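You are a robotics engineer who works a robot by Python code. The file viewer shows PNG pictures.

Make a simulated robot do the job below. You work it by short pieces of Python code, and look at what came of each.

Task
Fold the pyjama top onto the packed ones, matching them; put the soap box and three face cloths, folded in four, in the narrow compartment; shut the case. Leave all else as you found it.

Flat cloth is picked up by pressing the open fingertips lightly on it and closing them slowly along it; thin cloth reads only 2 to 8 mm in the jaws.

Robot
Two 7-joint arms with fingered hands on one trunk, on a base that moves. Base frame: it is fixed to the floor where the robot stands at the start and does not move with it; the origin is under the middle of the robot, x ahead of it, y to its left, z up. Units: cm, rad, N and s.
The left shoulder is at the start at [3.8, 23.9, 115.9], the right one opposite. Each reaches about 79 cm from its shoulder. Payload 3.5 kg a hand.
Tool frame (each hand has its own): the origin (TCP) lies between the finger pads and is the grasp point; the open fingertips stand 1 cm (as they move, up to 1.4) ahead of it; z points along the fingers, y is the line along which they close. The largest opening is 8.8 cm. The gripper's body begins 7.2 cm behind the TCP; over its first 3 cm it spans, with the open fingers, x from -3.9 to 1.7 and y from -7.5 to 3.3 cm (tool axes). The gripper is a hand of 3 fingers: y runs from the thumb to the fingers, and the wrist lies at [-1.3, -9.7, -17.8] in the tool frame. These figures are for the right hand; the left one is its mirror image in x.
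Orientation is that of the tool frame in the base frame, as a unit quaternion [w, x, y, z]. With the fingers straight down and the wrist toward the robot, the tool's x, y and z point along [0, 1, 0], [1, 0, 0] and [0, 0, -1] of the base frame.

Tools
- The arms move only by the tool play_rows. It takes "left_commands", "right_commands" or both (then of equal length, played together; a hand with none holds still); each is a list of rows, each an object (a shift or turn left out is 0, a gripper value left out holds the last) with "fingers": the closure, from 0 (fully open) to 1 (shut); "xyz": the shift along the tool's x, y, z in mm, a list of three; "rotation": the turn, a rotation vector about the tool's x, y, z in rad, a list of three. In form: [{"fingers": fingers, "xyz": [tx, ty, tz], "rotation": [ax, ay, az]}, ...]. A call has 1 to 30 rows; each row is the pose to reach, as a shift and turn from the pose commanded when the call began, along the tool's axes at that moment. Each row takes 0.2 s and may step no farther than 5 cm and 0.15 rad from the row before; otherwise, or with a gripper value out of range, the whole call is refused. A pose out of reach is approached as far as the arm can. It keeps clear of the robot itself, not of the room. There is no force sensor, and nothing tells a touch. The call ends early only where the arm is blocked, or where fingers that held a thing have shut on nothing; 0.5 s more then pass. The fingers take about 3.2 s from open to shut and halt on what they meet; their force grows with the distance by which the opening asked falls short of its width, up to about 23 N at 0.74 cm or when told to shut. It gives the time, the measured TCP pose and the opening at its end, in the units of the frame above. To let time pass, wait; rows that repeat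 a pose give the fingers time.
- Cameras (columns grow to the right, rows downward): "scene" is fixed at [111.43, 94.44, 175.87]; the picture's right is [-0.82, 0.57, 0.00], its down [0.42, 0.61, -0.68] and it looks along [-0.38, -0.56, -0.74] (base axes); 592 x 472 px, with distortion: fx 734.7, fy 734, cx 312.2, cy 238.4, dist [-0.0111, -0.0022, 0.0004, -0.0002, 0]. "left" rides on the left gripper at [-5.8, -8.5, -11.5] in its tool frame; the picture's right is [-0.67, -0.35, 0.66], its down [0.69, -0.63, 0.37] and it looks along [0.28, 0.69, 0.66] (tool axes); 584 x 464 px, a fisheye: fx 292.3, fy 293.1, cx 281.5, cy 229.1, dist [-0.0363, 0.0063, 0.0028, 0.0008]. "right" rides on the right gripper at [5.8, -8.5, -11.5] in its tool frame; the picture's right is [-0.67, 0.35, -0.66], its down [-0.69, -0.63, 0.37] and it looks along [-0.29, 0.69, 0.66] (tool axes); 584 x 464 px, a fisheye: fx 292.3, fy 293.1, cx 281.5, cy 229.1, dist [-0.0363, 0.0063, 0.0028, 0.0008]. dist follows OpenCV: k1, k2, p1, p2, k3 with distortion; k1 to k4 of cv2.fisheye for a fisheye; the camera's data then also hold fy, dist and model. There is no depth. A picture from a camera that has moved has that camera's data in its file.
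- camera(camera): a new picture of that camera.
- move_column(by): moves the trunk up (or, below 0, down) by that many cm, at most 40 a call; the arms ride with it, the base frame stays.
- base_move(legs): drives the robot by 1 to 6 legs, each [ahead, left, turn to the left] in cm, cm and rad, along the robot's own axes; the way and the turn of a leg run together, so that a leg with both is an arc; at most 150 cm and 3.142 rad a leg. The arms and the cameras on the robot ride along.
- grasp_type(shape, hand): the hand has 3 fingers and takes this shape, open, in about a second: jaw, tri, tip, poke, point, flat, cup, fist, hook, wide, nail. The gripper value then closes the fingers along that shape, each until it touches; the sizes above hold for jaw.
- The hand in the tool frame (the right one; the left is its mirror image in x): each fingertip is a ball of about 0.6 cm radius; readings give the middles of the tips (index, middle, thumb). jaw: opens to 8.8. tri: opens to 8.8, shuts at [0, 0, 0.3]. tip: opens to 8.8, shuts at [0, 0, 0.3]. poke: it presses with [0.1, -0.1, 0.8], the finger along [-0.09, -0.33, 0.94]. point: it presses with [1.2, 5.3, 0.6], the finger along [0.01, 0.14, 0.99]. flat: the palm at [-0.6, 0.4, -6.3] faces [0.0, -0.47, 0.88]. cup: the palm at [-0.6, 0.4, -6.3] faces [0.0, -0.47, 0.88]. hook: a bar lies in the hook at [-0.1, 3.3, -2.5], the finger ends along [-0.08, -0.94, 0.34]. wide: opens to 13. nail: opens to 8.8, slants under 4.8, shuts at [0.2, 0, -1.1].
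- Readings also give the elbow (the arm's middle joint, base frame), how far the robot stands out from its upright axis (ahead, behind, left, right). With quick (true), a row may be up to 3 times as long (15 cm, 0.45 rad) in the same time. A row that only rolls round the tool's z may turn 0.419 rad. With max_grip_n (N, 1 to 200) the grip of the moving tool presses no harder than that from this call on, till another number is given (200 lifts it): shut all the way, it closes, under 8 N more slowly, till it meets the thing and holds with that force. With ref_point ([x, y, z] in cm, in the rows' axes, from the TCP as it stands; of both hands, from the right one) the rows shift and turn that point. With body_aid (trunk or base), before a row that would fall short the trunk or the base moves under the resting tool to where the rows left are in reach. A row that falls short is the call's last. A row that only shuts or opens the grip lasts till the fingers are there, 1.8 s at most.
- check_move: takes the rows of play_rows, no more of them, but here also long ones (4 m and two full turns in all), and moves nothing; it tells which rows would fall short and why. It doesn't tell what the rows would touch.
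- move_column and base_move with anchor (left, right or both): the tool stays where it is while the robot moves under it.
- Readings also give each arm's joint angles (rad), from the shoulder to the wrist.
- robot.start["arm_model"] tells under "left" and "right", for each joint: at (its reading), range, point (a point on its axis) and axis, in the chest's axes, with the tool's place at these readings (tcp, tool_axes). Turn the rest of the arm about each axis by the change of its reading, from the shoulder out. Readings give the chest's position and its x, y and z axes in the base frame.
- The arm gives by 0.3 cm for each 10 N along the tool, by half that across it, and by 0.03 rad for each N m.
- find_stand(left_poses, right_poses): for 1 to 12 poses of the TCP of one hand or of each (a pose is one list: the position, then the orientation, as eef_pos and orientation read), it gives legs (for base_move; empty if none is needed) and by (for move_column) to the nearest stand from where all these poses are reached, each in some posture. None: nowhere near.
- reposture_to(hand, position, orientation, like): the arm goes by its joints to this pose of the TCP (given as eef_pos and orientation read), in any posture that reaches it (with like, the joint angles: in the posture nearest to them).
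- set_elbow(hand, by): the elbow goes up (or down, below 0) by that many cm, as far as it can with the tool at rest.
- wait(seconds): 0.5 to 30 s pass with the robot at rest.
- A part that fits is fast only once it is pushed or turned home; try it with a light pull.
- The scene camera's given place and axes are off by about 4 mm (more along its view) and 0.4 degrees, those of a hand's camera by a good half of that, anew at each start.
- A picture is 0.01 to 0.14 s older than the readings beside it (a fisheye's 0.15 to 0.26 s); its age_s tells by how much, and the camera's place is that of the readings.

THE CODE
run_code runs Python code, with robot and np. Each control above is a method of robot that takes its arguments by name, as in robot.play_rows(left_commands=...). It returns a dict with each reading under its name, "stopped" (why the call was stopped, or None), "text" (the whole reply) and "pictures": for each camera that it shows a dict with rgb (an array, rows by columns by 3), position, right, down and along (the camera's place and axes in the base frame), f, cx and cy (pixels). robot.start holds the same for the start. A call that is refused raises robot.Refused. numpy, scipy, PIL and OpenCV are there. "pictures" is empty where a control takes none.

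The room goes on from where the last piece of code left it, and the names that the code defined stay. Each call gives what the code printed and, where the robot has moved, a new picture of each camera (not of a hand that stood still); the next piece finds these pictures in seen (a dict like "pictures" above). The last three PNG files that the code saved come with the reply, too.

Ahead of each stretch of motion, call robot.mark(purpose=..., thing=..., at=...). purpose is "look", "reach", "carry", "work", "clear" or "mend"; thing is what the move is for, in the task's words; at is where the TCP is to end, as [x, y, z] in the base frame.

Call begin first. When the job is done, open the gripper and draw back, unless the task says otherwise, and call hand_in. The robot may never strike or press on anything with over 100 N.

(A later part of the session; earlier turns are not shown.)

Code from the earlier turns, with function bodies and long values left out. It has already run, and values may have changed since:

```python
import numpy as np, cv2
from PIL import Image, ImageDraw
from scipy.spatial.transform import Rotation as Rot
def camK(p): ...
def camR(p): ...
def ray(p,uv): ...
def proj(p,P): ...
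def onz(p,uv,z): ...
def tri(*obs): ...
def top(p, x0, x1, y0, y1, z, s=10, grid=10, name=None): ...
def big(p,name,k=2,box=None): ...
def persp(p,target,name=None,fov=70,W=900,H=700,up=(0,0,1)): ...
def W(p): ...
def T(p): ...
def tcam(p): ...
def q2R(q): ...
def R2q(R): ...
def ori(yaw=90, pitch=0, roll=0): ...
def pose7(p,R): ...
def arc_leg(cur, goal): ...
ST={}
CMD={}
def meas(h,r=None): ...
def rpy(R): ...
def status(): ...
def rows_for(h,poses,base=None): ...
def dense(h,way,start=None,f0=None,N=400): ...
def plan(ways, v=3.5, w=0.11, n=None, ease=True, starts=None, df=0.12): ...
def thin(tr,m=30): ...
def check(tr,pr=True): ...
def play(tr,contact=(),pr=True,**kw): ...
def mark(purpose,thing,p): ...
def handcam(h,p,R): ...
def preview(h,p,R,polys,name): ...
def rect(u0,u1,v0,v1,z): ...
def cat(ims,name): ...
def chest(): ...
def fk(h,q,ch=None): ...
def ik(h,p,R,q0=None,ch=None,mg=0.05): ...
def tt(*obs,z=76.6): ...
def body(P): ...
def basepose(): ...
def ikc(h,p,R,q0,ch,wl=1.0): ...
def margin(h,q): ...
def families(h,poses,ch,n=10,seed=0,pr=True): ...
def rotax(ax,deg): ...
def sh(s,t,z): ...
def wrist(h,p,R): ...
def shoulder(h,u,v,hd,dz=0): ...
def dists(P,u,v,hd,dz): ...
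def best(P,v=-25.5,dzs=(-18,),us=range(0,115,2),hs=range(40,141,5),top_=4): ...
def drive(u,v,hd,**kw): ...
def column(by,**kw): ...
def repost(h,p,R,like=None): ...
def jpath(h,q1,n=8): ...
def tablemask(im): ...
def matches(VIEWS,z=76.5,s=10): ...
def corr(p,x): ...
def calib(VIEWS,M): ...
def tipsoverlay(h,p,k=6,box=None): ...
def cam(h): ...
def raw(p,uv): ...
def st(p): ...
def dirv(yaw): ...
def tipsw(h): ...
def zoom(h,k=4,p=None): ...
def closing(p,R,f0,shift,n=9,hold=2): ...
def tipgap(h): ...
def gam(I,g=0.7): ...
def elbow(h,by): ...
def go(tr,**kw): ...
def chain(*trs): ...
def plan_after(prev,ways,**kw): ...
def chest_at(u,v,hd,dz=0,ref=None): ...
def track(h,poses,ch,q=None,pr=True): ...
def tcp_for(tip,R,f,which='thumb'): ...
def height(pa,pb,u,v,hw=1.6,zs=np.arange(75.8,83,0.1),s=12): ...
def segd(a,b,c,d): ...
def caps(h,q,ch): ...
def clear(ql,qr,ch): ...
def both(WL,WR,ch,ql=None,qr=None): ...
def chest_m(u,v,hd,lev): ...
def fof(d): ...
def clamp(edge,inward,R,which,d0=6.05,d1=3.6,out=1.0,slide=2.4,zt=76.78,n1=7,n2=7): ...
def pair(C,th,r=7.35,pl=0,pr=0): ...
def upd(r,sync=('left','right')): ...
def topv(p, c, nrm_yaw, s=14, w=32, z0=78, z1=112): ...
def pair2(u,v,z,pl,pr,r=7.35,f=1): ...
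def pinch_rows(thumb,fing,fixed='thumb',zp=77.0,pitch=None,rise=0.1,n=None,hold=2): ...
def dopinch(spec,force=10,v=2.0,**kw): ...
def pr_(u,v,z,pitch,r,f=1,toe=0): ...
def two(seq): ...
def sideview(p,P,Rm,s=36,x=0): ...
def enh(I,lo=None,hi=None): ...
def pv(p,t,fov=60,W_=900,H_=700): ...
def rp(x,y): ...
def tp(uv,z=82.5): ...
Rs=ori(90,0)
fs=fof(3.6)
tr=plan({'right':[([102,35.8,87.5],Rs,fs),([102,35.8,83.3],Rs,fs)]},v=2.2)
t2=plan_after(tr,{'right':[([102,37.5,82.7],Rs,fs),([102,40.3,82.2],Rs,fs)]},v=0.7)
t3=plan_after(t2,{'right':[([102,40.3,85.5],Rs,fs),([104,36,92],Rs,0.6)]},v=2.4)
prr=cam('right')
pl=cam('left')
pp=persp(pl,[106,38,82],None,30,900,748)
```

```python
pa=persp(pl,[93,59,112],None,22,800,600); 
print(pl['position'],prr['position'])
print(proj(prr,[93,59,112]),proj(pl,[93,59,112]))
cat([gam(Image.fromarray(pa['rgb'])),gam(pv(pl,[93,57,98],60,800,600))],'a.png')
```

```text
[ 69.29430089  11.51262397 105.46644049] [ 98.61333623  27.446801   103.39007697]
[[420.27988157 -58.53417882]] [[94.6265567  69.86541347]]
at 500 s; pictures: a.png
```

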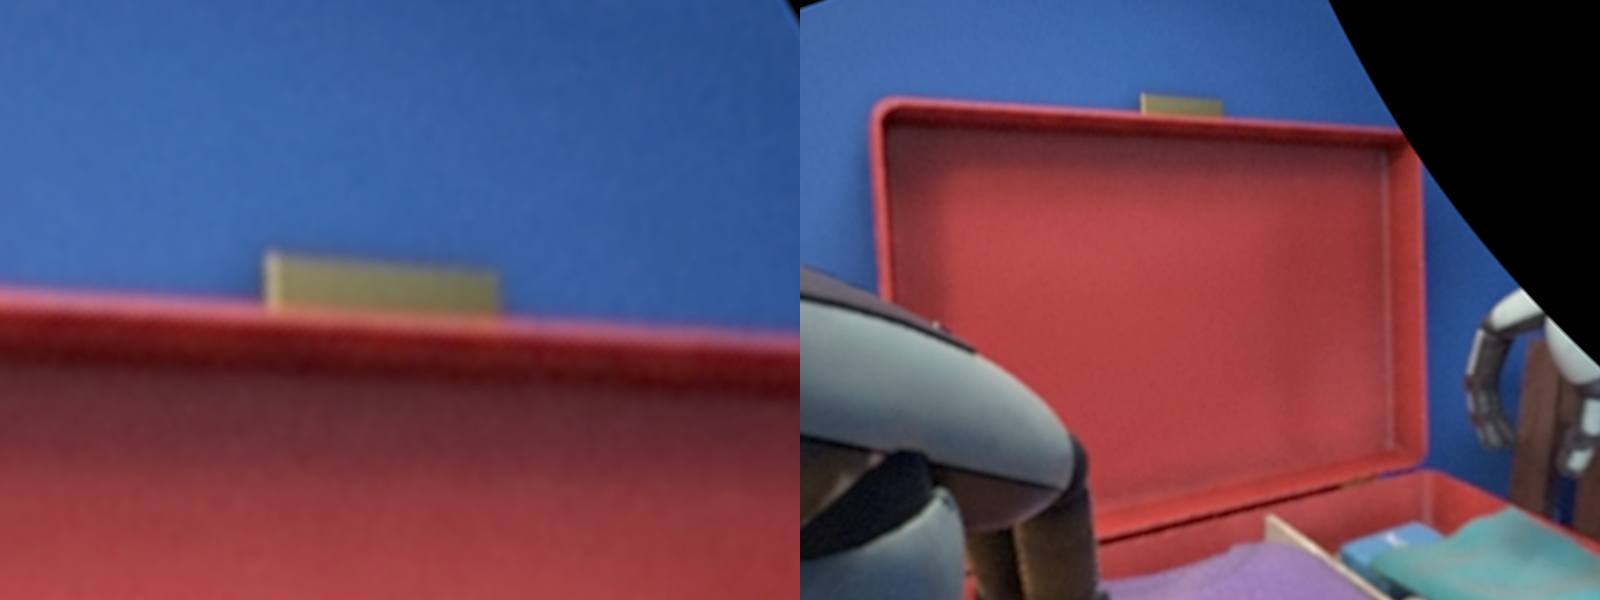

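```python
Hh=np.array([54.8,82.4])
def lidp(th,rad,n,u):
    a=np.radians(th); p=Hh+rad*np.array([-np.cos(a),np.sin(a)])+n*np.array([np.sin(a),np.cos(a)]); return np.array([u,p[0],p[1]])
def arcposes(u,yaw=90):
    P=[(np.array([u,46,108.]),ori(yaw,70)),(lidp(97,29.2,1.2,u),ori(yaw,83)),(lidp(80,29.2,1.2,u),ori(yaw,80))]
    for th,pt in [(60,72),(40,64),(20,57),(1,52)]:
        R=ori(yaw,pt); P.append((tcp_for(lidp(th,29.5,0,u),R,0.35,'thumb'),R))
    return P
for bu,bv,hd,lev in [(56,-23,95,-3.8),(56,-23,95,4),(62,-23,95,4)]:
    ch2=chest_m(bu,bv,hd,lev); print('---',bu,bv,hd,lev)
    q=track('right',[(np.array([bu+34,36,92.]),ori(86,0)),(np.array([92,42,102.]),ori(90,40))]+arcposes(92),ch2)
```

```text
--- 56 -23 95 -3.8
  right [1.19, 1.56, -1.11, 1.83, 1.42, -1.1, 1.24] err 0.0 mg 0.68 elb [105.0, 2.0, 115.0] wr [91.0, 26.0, 110.0]
  right [0.84, 1.63, -0.76, 1.91, 0.39, -0.7, 1.72] err 0.0 mg 0.60 elb [107.0, -2.0, 114.0] wr [93.0, 23.0, 109.0]
  right [0.53, 1.14, -0.19, 1.75, -0.46, -0.56, 1.81] err 0.0 mg 0.76 elb [104.0, -0.0, 100.0] wr [93.0, 26.0, 105.0]
  right [1.12, 0.91, -0.57, 0.88, -1.62, -0.56, 2.97] err 0.0 mg 0.03 elb [95.0, 12.0, 103.0] wr [93.0, 41.0, 104.0]
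  right [0.71, 0.9, -0.1, 1.48, -1.03, -0.34, 2.02] err 0.0 mg 0.99 elb [99.0, 5.0, 97.0] wr [93.0, 32.0, 105.0]
  right [0.36, 1.17, 0.01, 1.97, -0.3, -0.63, 1.69] err 0.0 mg 0.55 elb [106.0, -4.0, 100.0] wr [93.0, 21.0, 108.0]
  right [0.0, 1.11, 0.18, 2.21, -0.19, -0.67, 1.58] err 0.0 mg 0.31 elb [107.0, -12.0, 98.0] wr [93.0, 13.0, 104.0]
  right [-0.2, 0.93, 0.17, 2.25, -0.31, -0.56, 1.5] err 0.0 mg 0.26 elb [104.0, -18.0, 94.0] wr [93.0, 9.0, 97.0]
  right [-0.23, 0.7, 0.1, 2.11, -0.52, -0.35, 1.39] err 0.0 mg 0.41 elb [100.0, -21.0, 90.0] wr [93.0, 7.0, 89.0]
--- 56 -23 95 4
  right [1.01, 1.31, -1.18, 1.59, 1.23, -0.95, 1.2] err 0.0 mg 0.92 elb [103.0, 2.0, 118.0] wr [91.0, 26.0, 110.0]
  right [0.61, 1.28, -0.66, 1.68, 0.19, -0.63, 1.57] err 0.0 mg 0.83 elb [105.0, -3.0, 113.0] wr [93.0, 23.0, 109.0]
  right [0.45, 0.62, 0.06, 1.47, -0.81, -0.13, 1.44] err 0.0 mg 1.02 elb [95.0, -2.0, 98.0] wr [93.0, 26.0, 105.0]
  right [1.19, 0.48, 0.57, 0.2, -0.69, 0.81, 0.15] err 1.6 mg 0.16 elb [86.0, 12.0, 113.0] wr [93.0, 39.0, 105.0]
  right [0.69, 0.4, 0.34, 1.15, -0.6, 0.29, 0.69] err 0.0 mg 0.80 elb [88.0, 4.0, 100.0] wr [93.0, 32.0, 105.0]
  right [0.32, 0.63, 0.13, 1.74, -0.27, -0.23, 0.97] err 0.0 mg 0.78 elb [96.0, -6.0, 97.0] wr [93.0, 21.0, 108.0]
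  right [0.04, 0.64, 0.14, 1.96, -0.21, -0.32, 0.99] err 0.0 mg 0.55 elb [98.0, -14.0, 96.0] wr [93.0, 13.0, 104.0]
  right [-0.15, 0.54, 0.12, 1.96, -0.29, -0.21, 0.94] err 0.0 mg 0.56 elb [96.0, -20.0, 94.0] wr [93.0, 9.0, 97.0]
  right [-0.17, 0.39, 0.12, 1.75, -0.42, 0.0, 0.83] err 0.0 mg 0.77 elb [92.0, -21.0, 92.0] wr [93.0, 7.0, 89.0]
--- 62 -23 95 4
  right [1.01, 1.31, -1.18, 1.59, 1.23, -0.95, 1.2] err 0.0 mg 0.92 elb [109.0, 2.0, 118.0] wr [97.0, 26.0, 110.0]
  right [0.71, 1.2, -0.76, 1.76, 0.2, -0.84, 1.65] err 0.0 mg 0.75 elb [110.0, -0.0, 112.0] wr [93.0, 23.0, 109.0]
  right [0.52, 0.79, -0.32, 1.55, -0.88, -0.52, 1.92] err 0.0 mg 0.97 elb [104.0, -1.0, 102.0] wr [93.0, 26.0, 105.0]
  right [1.1, 0.63, -0.73, 0.6, -1.56, -0.74, 2.98] err 1.9 mg 0.02 elb [94.0, 11.0, 110.0] wr [92.0, 39.0, 105.0]
  right [0.72, 0.74, -0.41, 1.23, -1.43, -0.58, 2.51] err 0.1 mg 0.49 elb [101.0, 4.0, 104.0] wr [93.0, 32.0, 105.0]
  right [0.39, 0.84, -0.23, 1.81, -0.67, -0.61, 1.74] err 0.0 mg 0.70 elb [106.0, -4.0, 101.0] wr [93.0, 21.0, 108.0]
  right [0.11, 0.81, -0.16, 2.04, -0.55, -0.65, 1.59] err 0.0 mg 0.47 elb [107.0, -12.0, 99.0] wr [93.0, 13.0, 104.0]
  right [-0.1, 0.66, -0.14, 2.03, -0.71, -0.52, 1.55] err 0.0 mg 0.48 elb [104.0, -18.0, 96.0] wr [93.0, 9.0, 97.0]
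  right [-0.16, 0.38, -0.05, 1.82, -1.09, -0.2, 1.56] err 0.0 mg 0.69 elb [97.0, -21.0, 92.0] wr [93.0, 7.0, 89.0]
at 500 s; pictures: none, as the robot has not moved
```

```python
import itertools,time
t0_=time.time(); out=[]
q0=np.array(ST['right_joint angles'])
for (bu,hd,lev),u,yaw in itertools.product([(70,99,-3.8),(62,99,-3.8),(62,99,-9)],[85,92],[65,78]):
    ch2=chest_m(bu,-22.7,hd,lev)
    poses=[(np.array([bu+34,36,92.]),ori(90,0)),(np.array([u+2,42,102.]),ori((yaw+90)/2,40))]+arcposes(u,yaw)
    qs=track('right',poses,ch2,pr=False)
    E=np.array([fk('right',q,ch2)[2][3] for q in qs]); err=max(np.linalg.norm(fk('right',q,ch2)[0]-p[0]) for q,p in zip(qs,poses))
    print(bu,hd,lev,u,yaw,'err %.1f'%err,'mg %.2f'%min(margin('right',q) for q in qs),'q6',[round(q[5],1) for q in qs[2:]],'q7max %.1f'%max(q[6] for q in qs),'elb',E[[2,3,5,8]].round(0).astype(int).tolist())
```

```text
70 99 -3.8 85 65 err 0.0 mg 0.22 q6 [np.float64(-1.9), np.float64(-1.3), np.float64(-1.4), np.float64(-1.6), np.float64(-1.7), np.float64(-1.6), np.float64(-1.5)] q7max 2.1 elb [[103, 15, 98], [94, 18, 103], [98, 10, 90], [98, -11, 81]]
70 99 -3.8 85 78 err 0.0 mg 0.13 q6 [np.float64(-1.6), np.float64(-1.1), np.float64(-1.2), np.float64(-1.4), np.float64(-1.5), np.float64(-1.4), np.float64(-1.2)] q7max 2.1 elb [[107, 13, 100], [99, 17, 102], [103, 9, 91], [102, -13, 82]]
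70 99 -3.8 92 65 err 0.0 mg 0.13 q6 [np.float64(-1.8), np.float64(-1.3), np.float64(-1.3), np.float64(-1.5), np.float64(-1.6), np.float64(-1.4), np.float64(-1.3)] q7max 2.1 elb [[108, 12, 100], [100, 17, 102], [104, 8, 91], [102, -14, 82]]
70 99 -3.8 92 78 err 0.0 mg 0.07 q6 [np.float64(-1.5), np.float64(-1.0), np.float64(-1.0), np.float64(-1.3), np.float64(-1.4), np.float64(-1.2), np.float64(-1.0)] q7max 2.1 elb [[112, 10, 101], [103, 16, 101], [109, 6, 92], [105, -16, 84]]
62 99 -3.8 85 65 err 0.0 mg 0.12 q6 [np.float64(-1.7), np.float64(-1.2), np.float64(-1.3), np.float64(-1.5), np.float64(-1.6), np.float64(-1.4), np.float64(-1.3)] q7max 2.1 elb [[101, 12, 100], [92, 17, 102], [97, 8, 91], [94, -15, 82]]
62 99 -3.8 85 78 err 0.0 mg 0.06 q6 [np.float64(-1.4), np.float64(-0.9), np.float64(-1.0), np.float64(-1.3), np.float64(-1.4), np.float64(-1.2), np.float64(-1.0)] q7max 2.1 elb [[105, 9, 101], [95, 15, 101], [101, 6, 93], [97, -17, 84]]
62 99 -3.8 92 65 err 0.0 mg 0.09 q6 [np.float64(-1.6), np.float64(-1.1), np.float64(-1.2), np.float64(-1.4), np.float64(-1.5), np.float64(-1.3), np.float64(-1.1)] q7max 2.1 elb [[106, 8, 102], [96, 15, 102], [102, 5, 93], [98, -17, 84]]
62 99 -3.8 92 78 err 0.0 mg 0.08 q6 [np.float64(-1.2), np.float64(-0.8), np.float64(-0.8), np.float64(-1.1), np.float64(-1.2), np.float64(-1.1), np.float64(-0.9)] q7max 2.2 elb [[109, 5, 103], [98, 14, 100], [106, 2, 94], [102, -18, 87]]
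62 99 -9 85 65 err 1.6 mg 0.02 q6 [np.float64(-1.9), np.float64(-1.3), np.float64(-1.5), np.float64(-1.7), np.float64(-1.7), np.float64(-1.0), np.float64(-1.1)] q7max 2.0 elb [[102, 14, 98], [95, 19, 99], [97, 13, 88], [87, -15, 75]]
62 99 -9 85 78 err 3.1 mg 0.02 q6 [np.float64(-1.5), np.float64(-1.0), np.float64(-1.2), np.float64(-1.5), np.float64(-1.5), np.float64(-1.0), np.float64(-0.8)] q7max 2.0 elb [[106, 11, 100], [98, 18, 98], [103, 10, 91], [88, -18, 76]]
62 99 -9 92 65 err 2.5 mg 0.02 q6 [np.float64(-1.7), np.float64(-1.2), np.float64(-1.3), np.float64(-1.6), np.float64(-1.8), np.float64(-1.5), np.float64(-1.2)] q7max 2.0 elb [[107, 10, 101], [99, 17, 99], [104, 9, 91], [98, -15, 78]]
62 99 -9 92 78 err 1.3 mg 0.02 q6 [np.float64(-1.4), np.float64(-0.9), np.float64(-1.0), np.float64(-1.3), np.float64(-1.7), np.float64(-1.9), np.float64(-1.9)] q7max 3.0 elb [[110, 7, 104], [101, 15, 98], [109, 5, 94], [109, 4, 114]]
at 500 s; pictures: none, as the robot has not moved
```

```python
mark('reach','lid of the case',(85,59.3,111.2))
tr=plan({'right':[([98,38,98],ori(84,22),0.58),([90,43,105],ori(75,52),0.56),([85,49,110.5],ori(70,76),0.55)],
         'left':[([61,24,94],ori(48,8),0.55),([52,27,93.5],ori(46,17),0.5),([48,29,93],ori(45,24),0.5)]},v=3.2)
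both([(p,R) for p,R,f in tr['left']][::3],[(p,R) for p,R,f in tr['right']][::3],chest())
go(tr)
prr=cam('right'); pl=cam('left')
cat([gam(pv(prr,[90,59,112],50,900,700)),gam(pv(pl,[82,59,110],30,800,700))],'a.png')
```

```text
left [1.55, 0.68, -1.2, 1.99, 1.41, -1.36, 1.23] err 0.0 mg 0.52 elb [33.0, 9.0, 110.0] wr [62.0, 15.0, 112.0]
  left [1.37, 0.91, -1.09, 2.08, 1.34, -1.17, 0.98] err 0.0 mg 0.43 elb [27.0, 5.0, 109.0] wr [53.0, 16.0, 110.0]
  left [1.21, 1.08, -0.99, 2.06, 1.37, -0.94, 0.67] err 0.0 mg 0.45 elb [22.0, -0.0, 108.0] wr [46.0, 17.0, 109.0]
  left [1.1, 1.17, -0.92, 1.99, 1.48, -0.73, 0.33] err 0.0 mg 0.53 elb [20.0, -3.0, 107.0] wr [40.0, 18.0, 107.0]
  left [0.99, 1.19, -0.84, 1.9, 1.65, -0.61, 0.02] err 0.0 mg 0.61 elb [20.0, -5.0, 106.0] wr [36.0, 18.0, 106.0]
  right [1.12, 1.69, -1.09, 1.92, 1.37, -0.99, 1.23] err 0.0 mg 0.60 elb [120.0, 2.0, 117.0] wr [104.0, 26.0, 110.0]
  right [1.06, 1.63, -0.95, 2.11, 0.97, -1.2, 1.73] err 0.0 mg 0.41 elb [119.0, 3.0, 115.0] wr [98.0, 23.0, 111.0]
  right [0.97, 1.34, -0.75, 2.15, 0.69, -1.64, 1.94] err 0.0 mg 0.36 elb [116.0, 8.0, 109.0] wr [91.0, 22.0, 110.0]
  right [0.93, 0.95, -0.63, 2.01, 0.21, -1.77, 1.83] err 0.0 mg 0.51 elb [110.0, 12.0, 100.0] wr [85.0, 24.0, 108.0]
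  right [1.01, 0.72, -0.65, 1.72, -0.31, -1.58, 1.79] err 0.0 mg 0.79 elb [103.0, 14.0, 98.0] wr [80.0, 29.0, 106.0]
  clear [(np.float64(23.4), 'fing', 'cam'), (np.float64(25.3), 'fing', 'cam'), (np.float64(25.4), 'fing', 'cam'), (np.float64(24.9), 'fing', 'cam'), (np.float64(25.1), 'fing', 'cam')]
t 503.3 base [ 69.8 -22.6] 99.0 trunk [-19.6, 25.8] stopped None
  left [47.87 28.97 93.03] [45.2 24.  -0.1] gap 4.25 elb [ 19.  -5. 108.] q [1.06, 1.24, -0.95, 1.92, 1.66, -0.52, 0.0]
  right [ 84.9   48.97 110.41] [70.  76.1  0.1] gap 3.81 elb [105.  16. 108.] q [1.35, 0.95, -1.19, 1.7, 0.07, -1.91, 2.28]
at 503 s; pictures: scene, right, left, a.png
```

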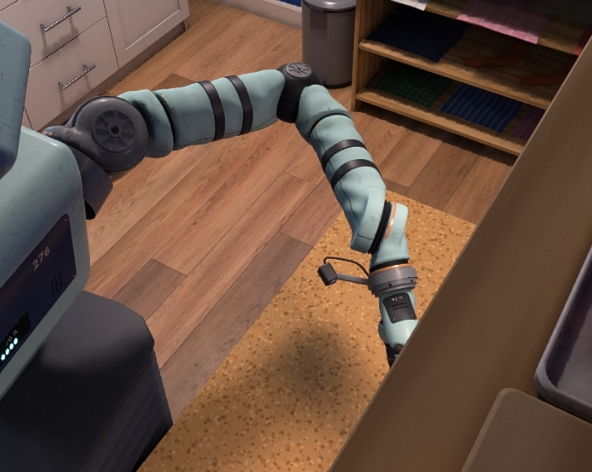

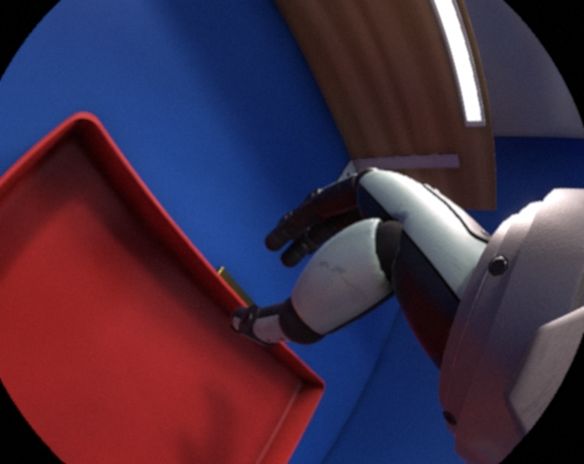

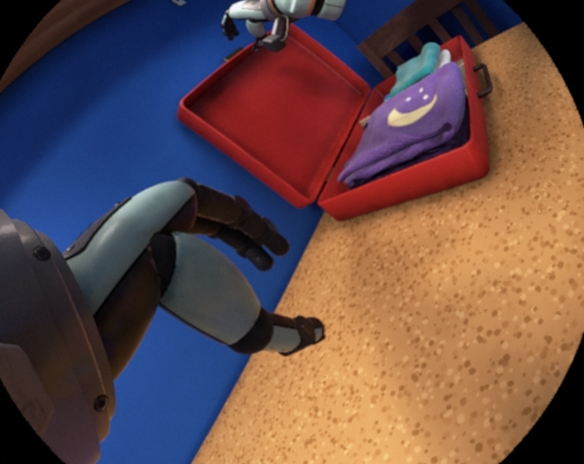

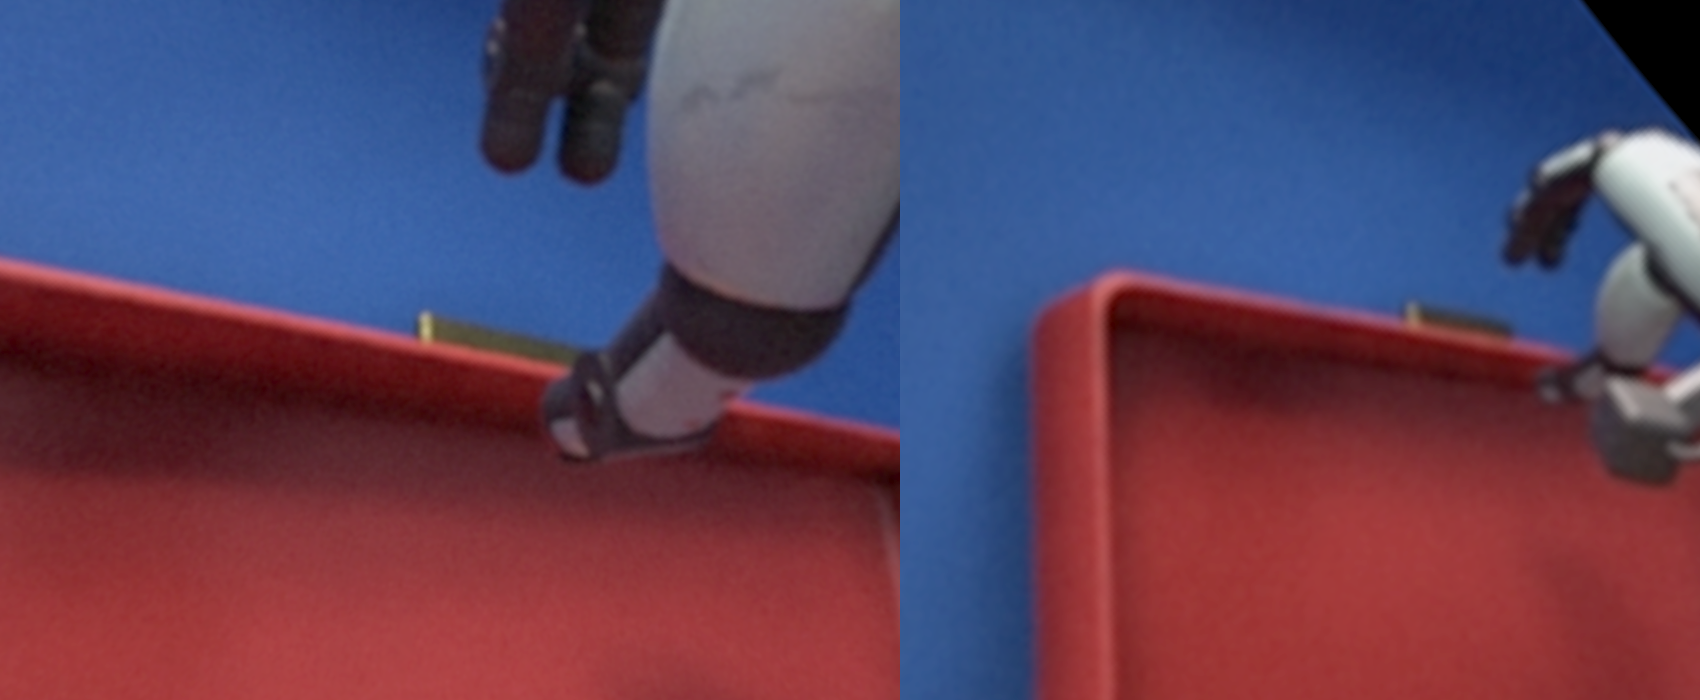

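```python
A_=persp(prr,[90,59,112],None,50,900,700); B_=persp(pl,[82,59,110],None,30,800,700)
print('tab TL',tri((A_,np.array([424.,313])),(B_,np.array([510.,303])),(pa,np.array([268.,250]))))
print('tab TR',tri((B_,np.array([613.,328])),(pa,np.array([499.,271]))))
C_=persp(prr,[73,58,110],None,30,700,700); D_=persp(pl,[73,58,110],None,18,700,700); E_=persp(pl,[73,55,82],None,22,700,700)
def ruler(I):
    I=gam(Image.fromarray(I['rgb']),0.6); d=ImageDraw.Draw(I,'RGBA')
    for x in range(0,700,50): d.line([(x,0),(x,700)],fill=(255,255,255,40)); d.line([(0,x),(700,x)],fill=(255,255,255,40)); d.text((x+2,2),str(x),fill=(255,255,0)); d.text((2,x+2),str(x),fill=(255,255,0))
    return I
cat([ruler(C_),ruler(D_)],'a.png')
# side view of the case's left face, plane u=71.3
I=topv(pl,(71.3,45),0,s=20,w=44,z0=74,z1=116); gam(I).save('b.png')
```

```text
tab TL (array([ 89.95,  60.48, 113.31]), [0.19, 0.16, 0.05])
tab TR (array([ 96.91,  60.67, 113.09]), [0.11, 0.11])
at 503 s; pictures: a.png, b.png
```

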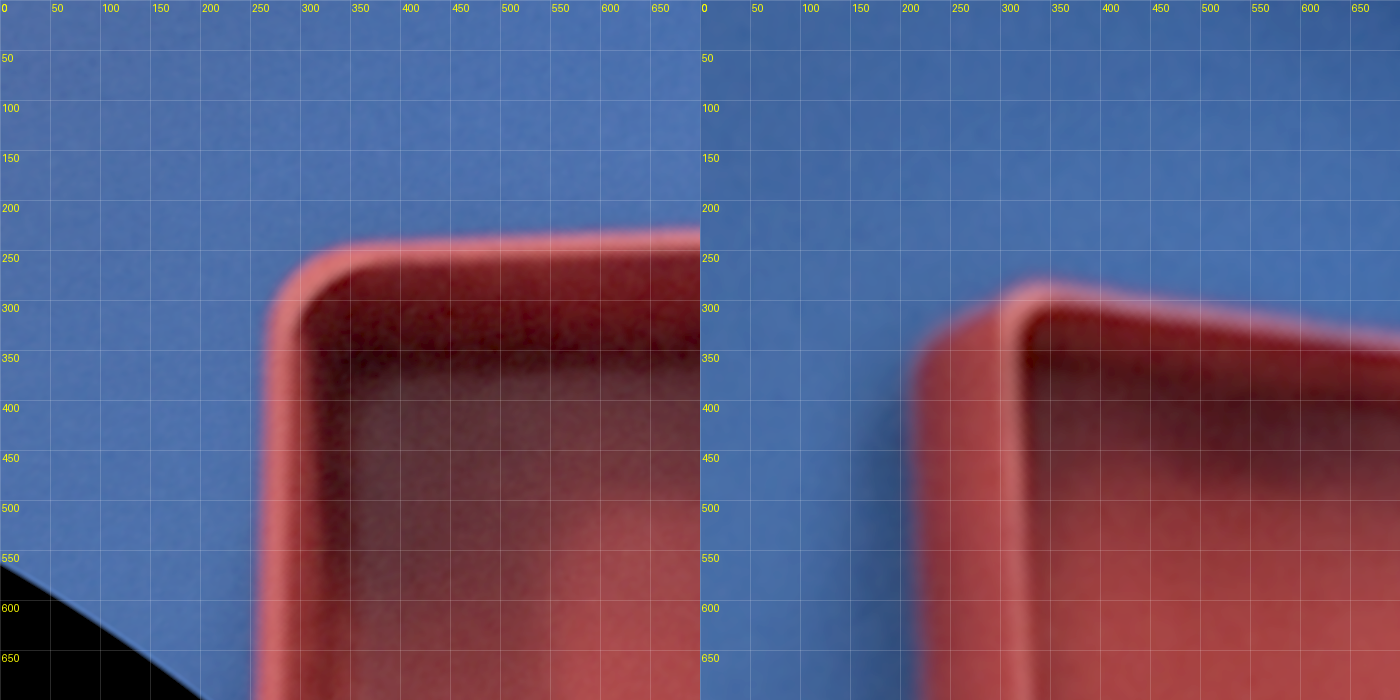

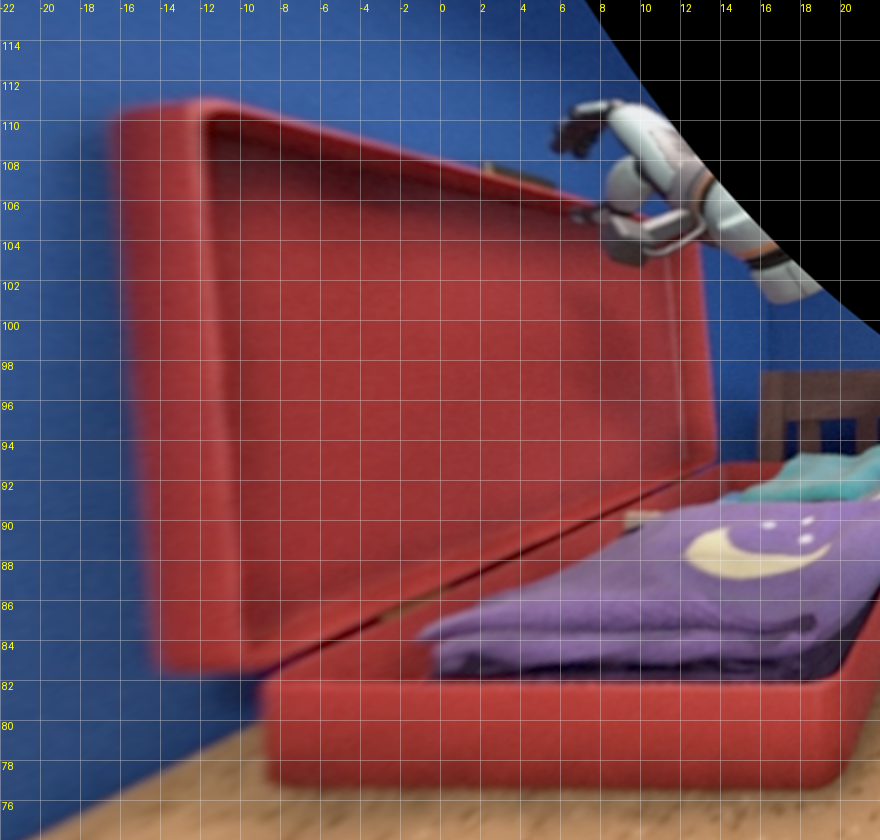

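```python
print('corner',tri((C_,np.array([298.,277])),(D_,np.array([318.,300]))))
def onv(p,uv,v):
    o=p['position']; q=onz(p,np.array(uv,float),o[2]+5)[0]; d=q-o; return o+d*(v-o[1])/d[1]
for v in (57,57.5,58):
    print(v,'right',onv(C_,(650,239),v).round(2),onv(A_,(450,353),v).round(2),'left',onv(D_,(650,334),v).round(2),onv(B_,(560,341),v).round(2),'old',onv(pa,(380,322),v).round(2))
```

```text
corner (array([ 72.15,  58.08, 111.19]), [0.07, 0.07])
57 right [ 77.58  57.   111.3 ] [ 88.58  57.   111.23] left [ 81.71  57.   111.23] [ 89.14  57.   110.94] old [ 91.45  57.   111.15]
57.5 right [ 77.64  57.5  111.47] [ 88.94  57.5  111.4 ] left [ 82.18  57.5  111.37] [ 89.69  57.5  111.08] old [ 91.69  57.5  111.21]
58 right [ 77.7   58.   111.64] [ 89.29  58.   111.57] left [ 82.64  58.   111.5 ] [ 90.25  58.   111.21] old [ 91.94  58.   111.27]
at 503 s; pictures: none, as the robot has not moved
```

```python
Hh=np.array([54.9,82.1])
Rg=ori(72,83); G=lidp(96.1,29.6,1.4,87.0); print(G)
mark('reach','lid of the case',G)
tr=plan({'right':[([85.8,55,111.6],ori(71,82),0.58),(G,Rg,0.62)]},v=1.8)
cl={'right':[(G,Rg,f) for f in (0.62,0.72,0.82,0.92,1,1)]}
go(chain(tr,cl),contact=('right',),max_grip_n=8)
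print(tipgap('right'),tipsw('right'))
prr=cam('right'); pl=cam('left')
cat([zoom('right',3,prr),gam(pv(pl,[84,58,110],24,800,630))],'a.png')
```

```text
[ 87.          59.43748963 111.38363345]
t 509.0 base [ 69.9 -22.5] 99.0 trunk [-19.6, 25.8] stopped None
  left [47.84 29.   93.01] [45.2 24.  -0.1] gap 4.25 elb [ 19.  -5. 108.] q [1.07, 1.24, -0.95, 1.92, 1.65, -0.52, 0.01]
  right [ 87.05  59.46 111.27] [72.  82.6  0.1] gap 0.7 elb [100.  18. 110.] q [1.5, 0.81, -1.38, 1.1, -0.18, -1.5, 2.45]
[1.44 1.72] [[86.65, 59.91, 111.84], [87.99, 59.45, 111.92], [86.99, 59.42, 110.52]]
at 509 s; pictures: scene, right, a.png
```

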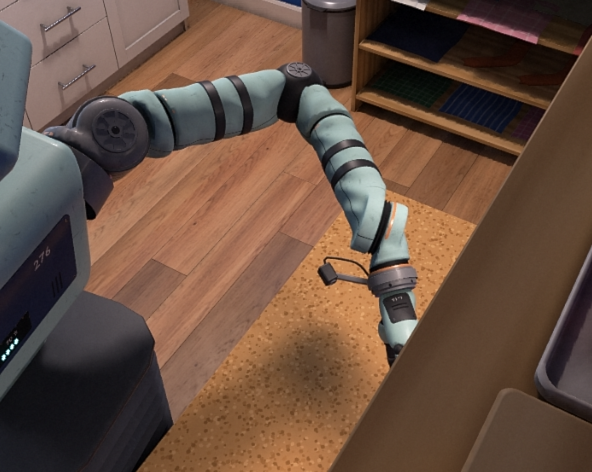

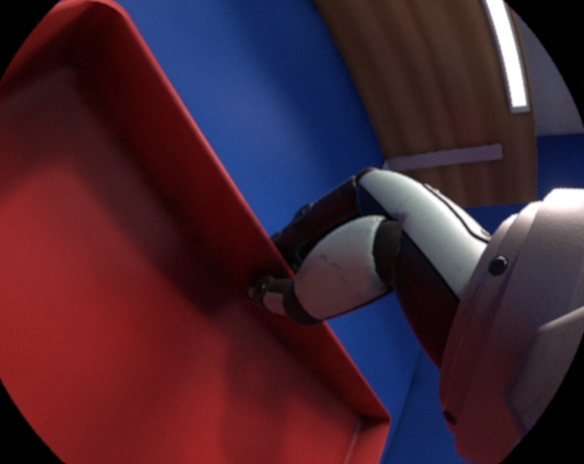

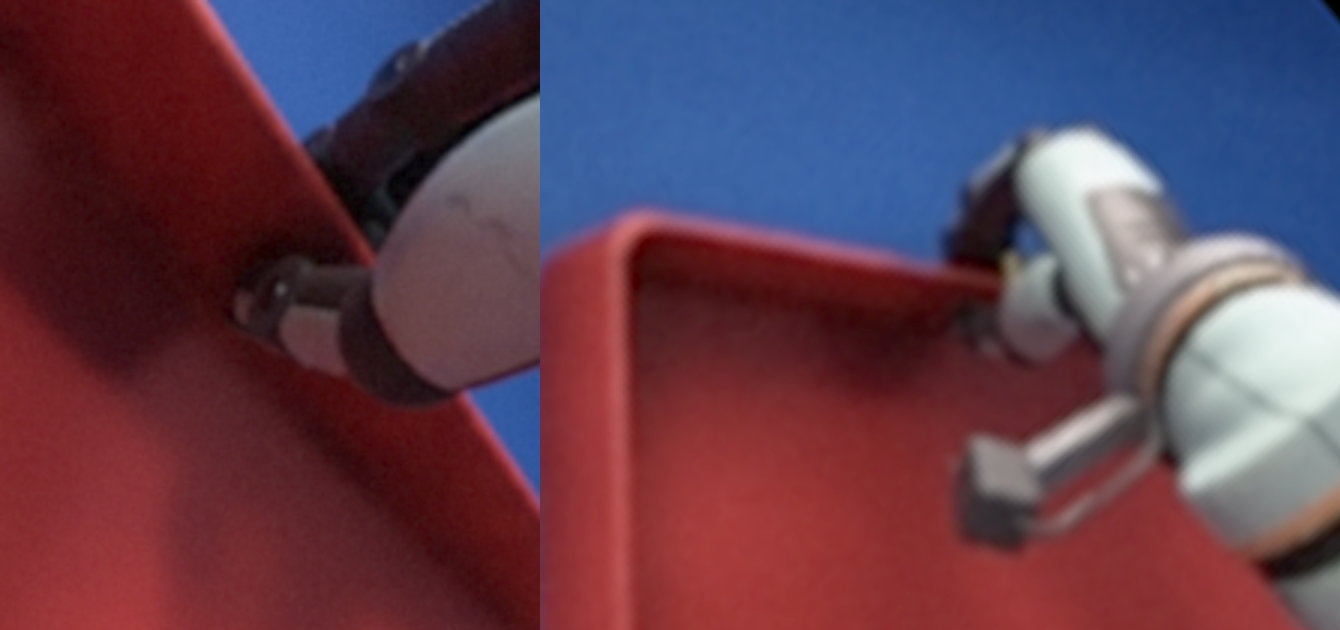

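```python
def Rx(d): return Rot.from_euler('x',d,degrees=True).as_matrix()
mark('work','lid of the case',lidp(70,29.45,1.4,87))
ways=[(lidp(th,29.45,1.4,87.0),Rx(0.45*(96.1-th))@Rg,1) for th in (92,86,80,75,70)]
track('right',[(p,R) for p,R,f in ways],chest())
tr=plan({'right':ways},v=1.3)
go(tr,contact=('right',))
print(tipgap('right'),tipsw('right'))
prr=cam('right'); pl=cam('left')
gam(topv(pl,(71.3,45),0,s=18,w=44,z0=74,z1=116)).save('b.png')
```

```text
right [1.22, 0.72, -0.84, 1.2, -0.6, -1.34, 2.16] err 0.0 mg 0.84 elb [100.0, 17.0, 103.0] wr [82.0, 39.0, 103.0]
  right [1.05, 0.64, -0.58, 1.35, -0.82, -1.25, 2.02] err 0.0 mg 0.99 elb [101.0, 15.0, 98.0] wr [82.0, 37.0, 103.0]
  right [0.92, 0.57, -0.44, 1.48, -0.98, -1.19, 1.94] err 0.0 mg 0.97 elb [100.0, 13.0, 94.0] wr [82.0, 34.0, 102.0]
  right [0.83, 0.51, -0.36, 1.57, -1.11, -1.15, 1.91] err 0.0 mg 0.91 elb [100.0, 11.0, 92.0] wr [82.0, 32.0, 101.0]
  right [0.75, 0.46, -0.32, 1.65, -1.21, -1.12, 1.91] err 0.0 mg 0.86 elb [99.0, 9.0, 90.0] wr [82.0, 30.0, 99.0]
t 511.8 base [ 69.9 -22.5] 99.0 trunk [-19.6, 25.8] stopped None
  left [47.85 29.   93.  ] [45.1 24.  -0. ] gap 4.25 elb [ 19.  -5. 108.] q [1.06, 1.24, -0.95, 1.91, 1.66, -0.52, 0.0]
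  right [ 87.04  46.1  110.29] [72.3 93.8  3.7] gap 0.7 elb [107.  15. 106.] q [1.24, 0.98, -1.24, 1.69, -0.26, -2.03, 2.53]
[1.44 1.67] [[86.64, 46.43, 110.94], [87.99, 45.99, 110.85], [86.97, 46.22, 109.55]]
at 512 s; pictures: scene, right, b.png
```

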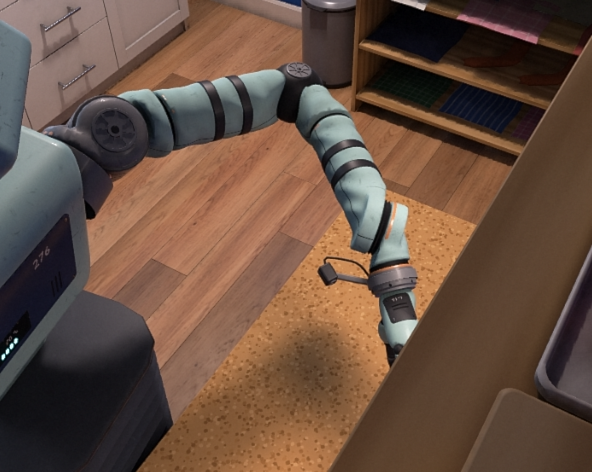

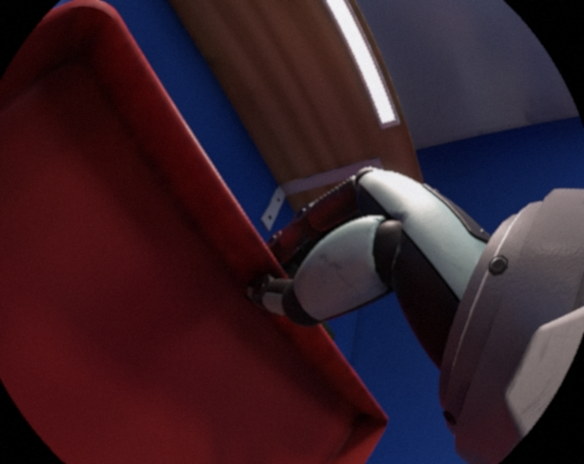

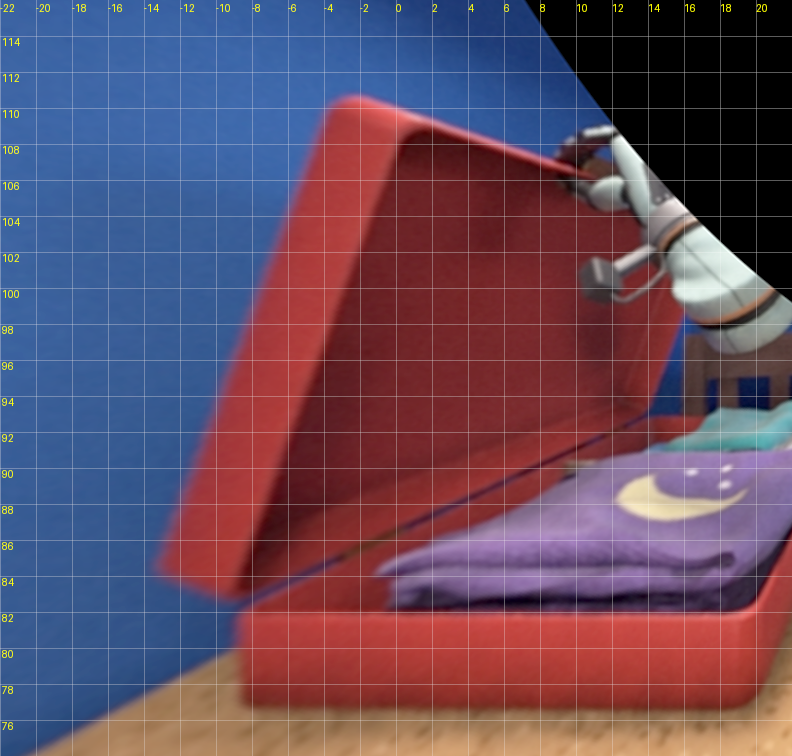

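```python
Rc=CMD['right'][1].copy(); tip=lidp(70,28.2,1.7,87)
rows=[(tcp_for(lidp(70,28.7-0.5*s,1.5+0.2*s,87),Rc,1-0.36*s,'thumb'),Rc,1-0.36*s) for s in (0.25,0.5,0.75,1,1,1)]
go({'right':rows},contact=('right',))
print(tipsw('right'))
prr=cam('right'); pl=cam('left')
gam(topv(pl,(71.3,45),0,s=18,w=44,z0=74,z1=116)).save('b.png')
```

```text
t 513.4 base [ 69.9 -22.5] 99.0 trunk [-19.6, 25.8] stopped None
  left [47.89 28.99 93.  ] [45.2 24.  -0.1] gap 4.25 elb [ 19.  -5. 108.] q [1.06, 1.24, -0.95, 1.91, 1.66, -0.52, 0.0]
  right [ 87.13  46.43 111.35] [72.2 93.8  3.7] gap 3.11 elb [107.  15. 107.] q [1.26, 0.99, -1.23, 1.69, -0.25, -2.0, 2.51]
[[86.84, 46.69, 113.54], [88.14, 46.28, 113.4], [87.11, 46.9, 109.02]]
at 513 s; pictures: scene, right, b.png
```

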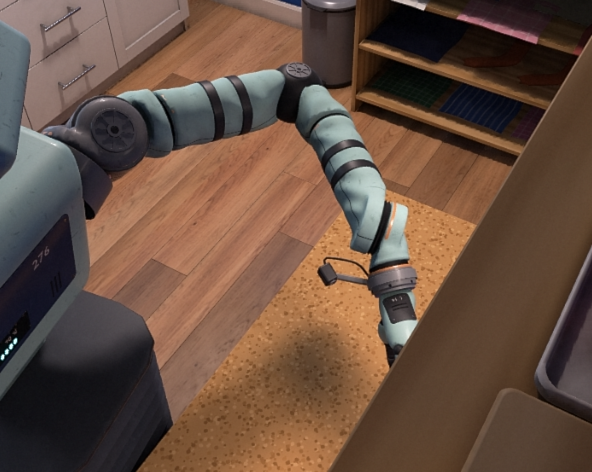

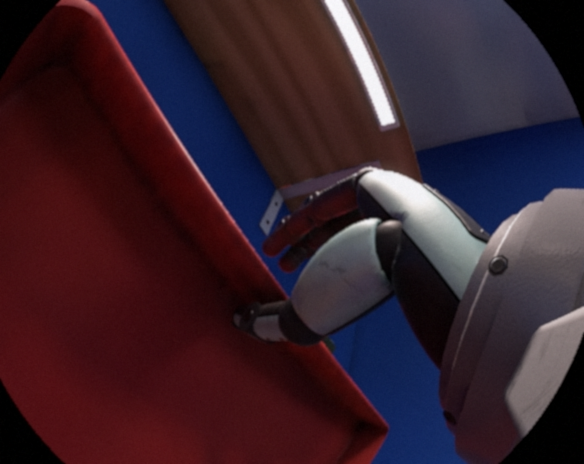

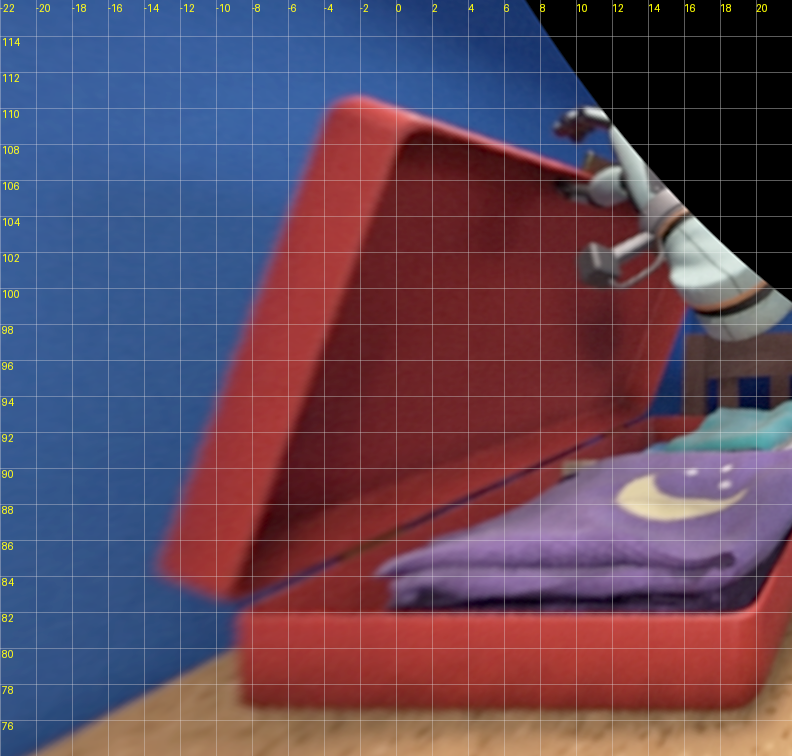

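```python
mark('reach','tab of the lid',lidp(70,30.7,3,93.4))
P=CMD['right'][0].copy()
go(plan({'right':[(P+[0.3,-4.5,0.2],ori(73,86),0.6)]},v=2.2),contact=('right',))
column(6)
def cage(th,pitch,nt,d,rt=30.65,u=93.4,yaw=80):
    R=ori(yaw,pitch); f=fof(d); return (tcp_for(lidp(th,rt,nt,u),R,f,'thumb'),R,f)
pre=cage(70,15,0.6,5.0,rt=34.5)
arc=[cage(70,15,0.9,4.4),cage(66,18,1.2,3.4),cage(50,30,1.2,3.4),cage(30,45,1.2,3.4),cage(15,54,1.2,3.4),cage(0,62,1.2,3.4)]
track('right',[(np.array([91,43,118.]),ori(77,45)),pre[:2]]+[a[:2] for a in arc],chest())
go(plan({'right':[([91,43,118],ori(77,45),0.58),pre]},v=3))
prr=cam('right'); pl=cam('left')
A_=persp(prr,lidp(70,30.7,3,93.4),None,50,800,700); B_=persp(pl,lidp(70,30.7,3,93.4),None,16,800,700)
cat([gam(Image.fromarray(A_['rgb'])),gam(Image.fromarray(B_['rgb']))],'a.png')
```

```text
t 514.7 base [ 69.9 -22.5] 99.0 trunk [-19.6, 25.8] stopped None
  left [47.85 29.12 92.95] [45.2 23.9 -0.1] gap 4.25 elb [ 19.  -5. 108.] q [1.07, 1.24, -0.95, 1.92, 1.65, -0.52, 0.01]
  right [ 87.38  42.2  111.27] [72.8 85.9  0.1] gap 4.11 elb [110.  14. 108.] q [1.23, 1.11, -1.2, 1.99, -0.07, -2.07, 2.38]
t 516.0 base [ 69.9 -22.6] 99.0 trunk [-25.6, 19.8] stopped None
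  left [47.89 29.11 98.85] [45.1 23.9 -0.3] gap 4.25 elb [ 21.  -6. 111.] q [0.92, 1.09, -0.8, 1.8, 1.71, -0.67, -0.08]
  right [ 87.41  42.12 117.21] [72.9 85.6  0.2] gap 3.4 elb [102.   6.  96.] q [0.64, 0.5, -0.34, 1.86, -0.87, -1.15, 1.59]
  right [0.86, 0.44, 0.01, 1.95, 0.3, -1.71, 1.0] err 0.0 mg 0.56 elb [99.0, 11.0, 101.0] wr [88.0, 24.0, 124.0]
  right [1.14, 0.38, 0.27, 1.53, 0.67, -2.13, 0.9] err 0.0 mg 0.73 elb [95.0, 15.0, 107.0] wr [93.0, 32.0, 130.0]
  right [1.07, 0.41, 0.21, 1.5, 0.65, -1.99, 0.89] err 0.0 mg 0.81 elb [96.0, 14.0, 105.0] wr [93.0, 33.0, 127.0]
  right [0.98, 0.41, 0.19, 1.66, 0.67, -2.02, 0.94] err 0.0 mg 0.81 elb [97.0, 13.0, 103.0] wr [92.0, 30.0, 125.0]
  right [0.61, 0.41, 0.1, 2.12, 0.55, -1.88, 1.01] err 0.0 mg 0.39 elb [101.0, 5.0, 95.0] wr [92.0, 20.0, 118.0]
  right [0.11, 0.46, -0.12, 2.35, -0.04, -1.33, 1.12] err 0.0 mg 0.16 elb [106.0, -9.0, 91.0] wr [91.0, 11.0, 106.0]
  right [-0.15, 0.41, -0.24, 2.23, -0.73, -0.91, 1.43] err 0.0 mg 0.28 elb [106.0, -18.0, 90.0] wr [91.0, 6.0, 95.0]
  right [-0.2, 0.41, -0.36, 1.91, -1.4, -0.9, 2.12] err 0.0 mg 0.60 elb [106.0, -20.0, 90.0] wr [91.0, 5.0, 85.0]
t 519.5 base [ 69.9 -22.5] 99.0 trunk [-25.6, 19.8] stopped None
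  left [47.87 28.98 99.01] [45.1 24.  -0.1] gap 4.25 elb [ 21.  -6. 111.] q [0.92, 1.09, -0.8, 1.8, 1.71, -0.67, -0.08]
  right [ 93.81  45.71 115.98] [80.2 14.9 -0.3] gap 3.74 elb [ 93.  15. 107.] q [1.16, 0.34, 0.34, 1.54, 0.62, -2.15, 0.84]
at 519 s; pictures: scene, right, left, a.png
```

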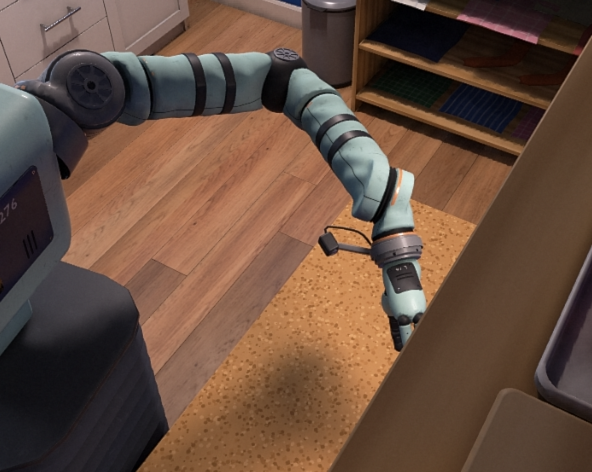

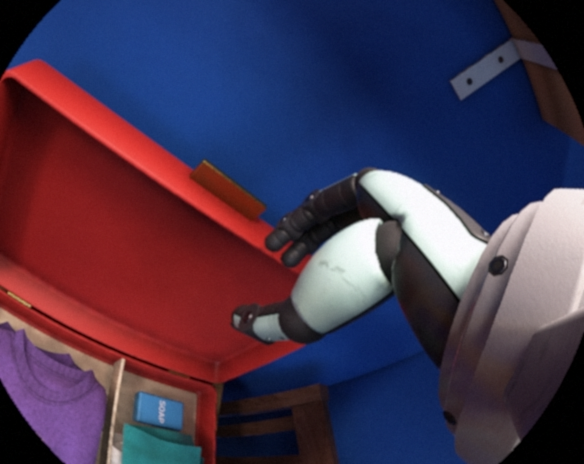

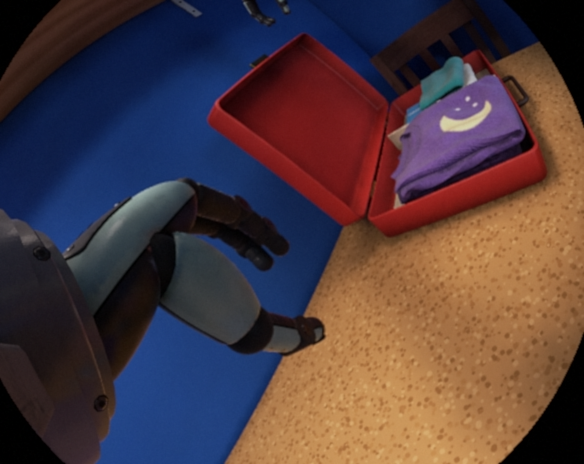

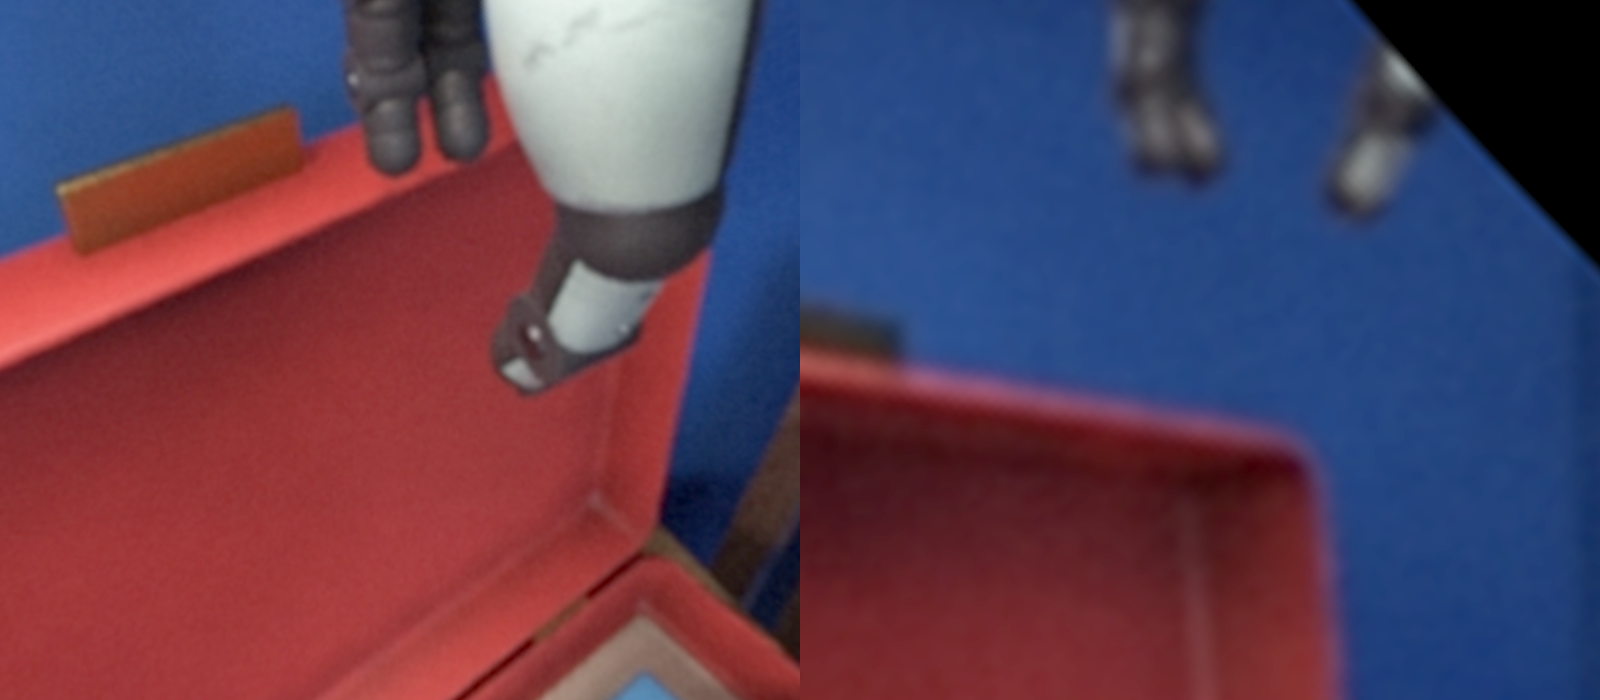

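```python
prr=cam('right'); pl=cam('left')
A_=persp(prr,[93,54,113],None,40,800,700); B_=persp(pl,[93,54,113],None,16,800,700)
cat([gam(Image.fromarray(A_['rgb'])),gam(Image.fromarray(B_['rgb']))],'a.png')
gam(topv(pl,(71.3,45),0,s=18,w=44,z0=74,z1=116)).save('b.png')
```

```text
at 519 s; pictures: a.png, b.png
```

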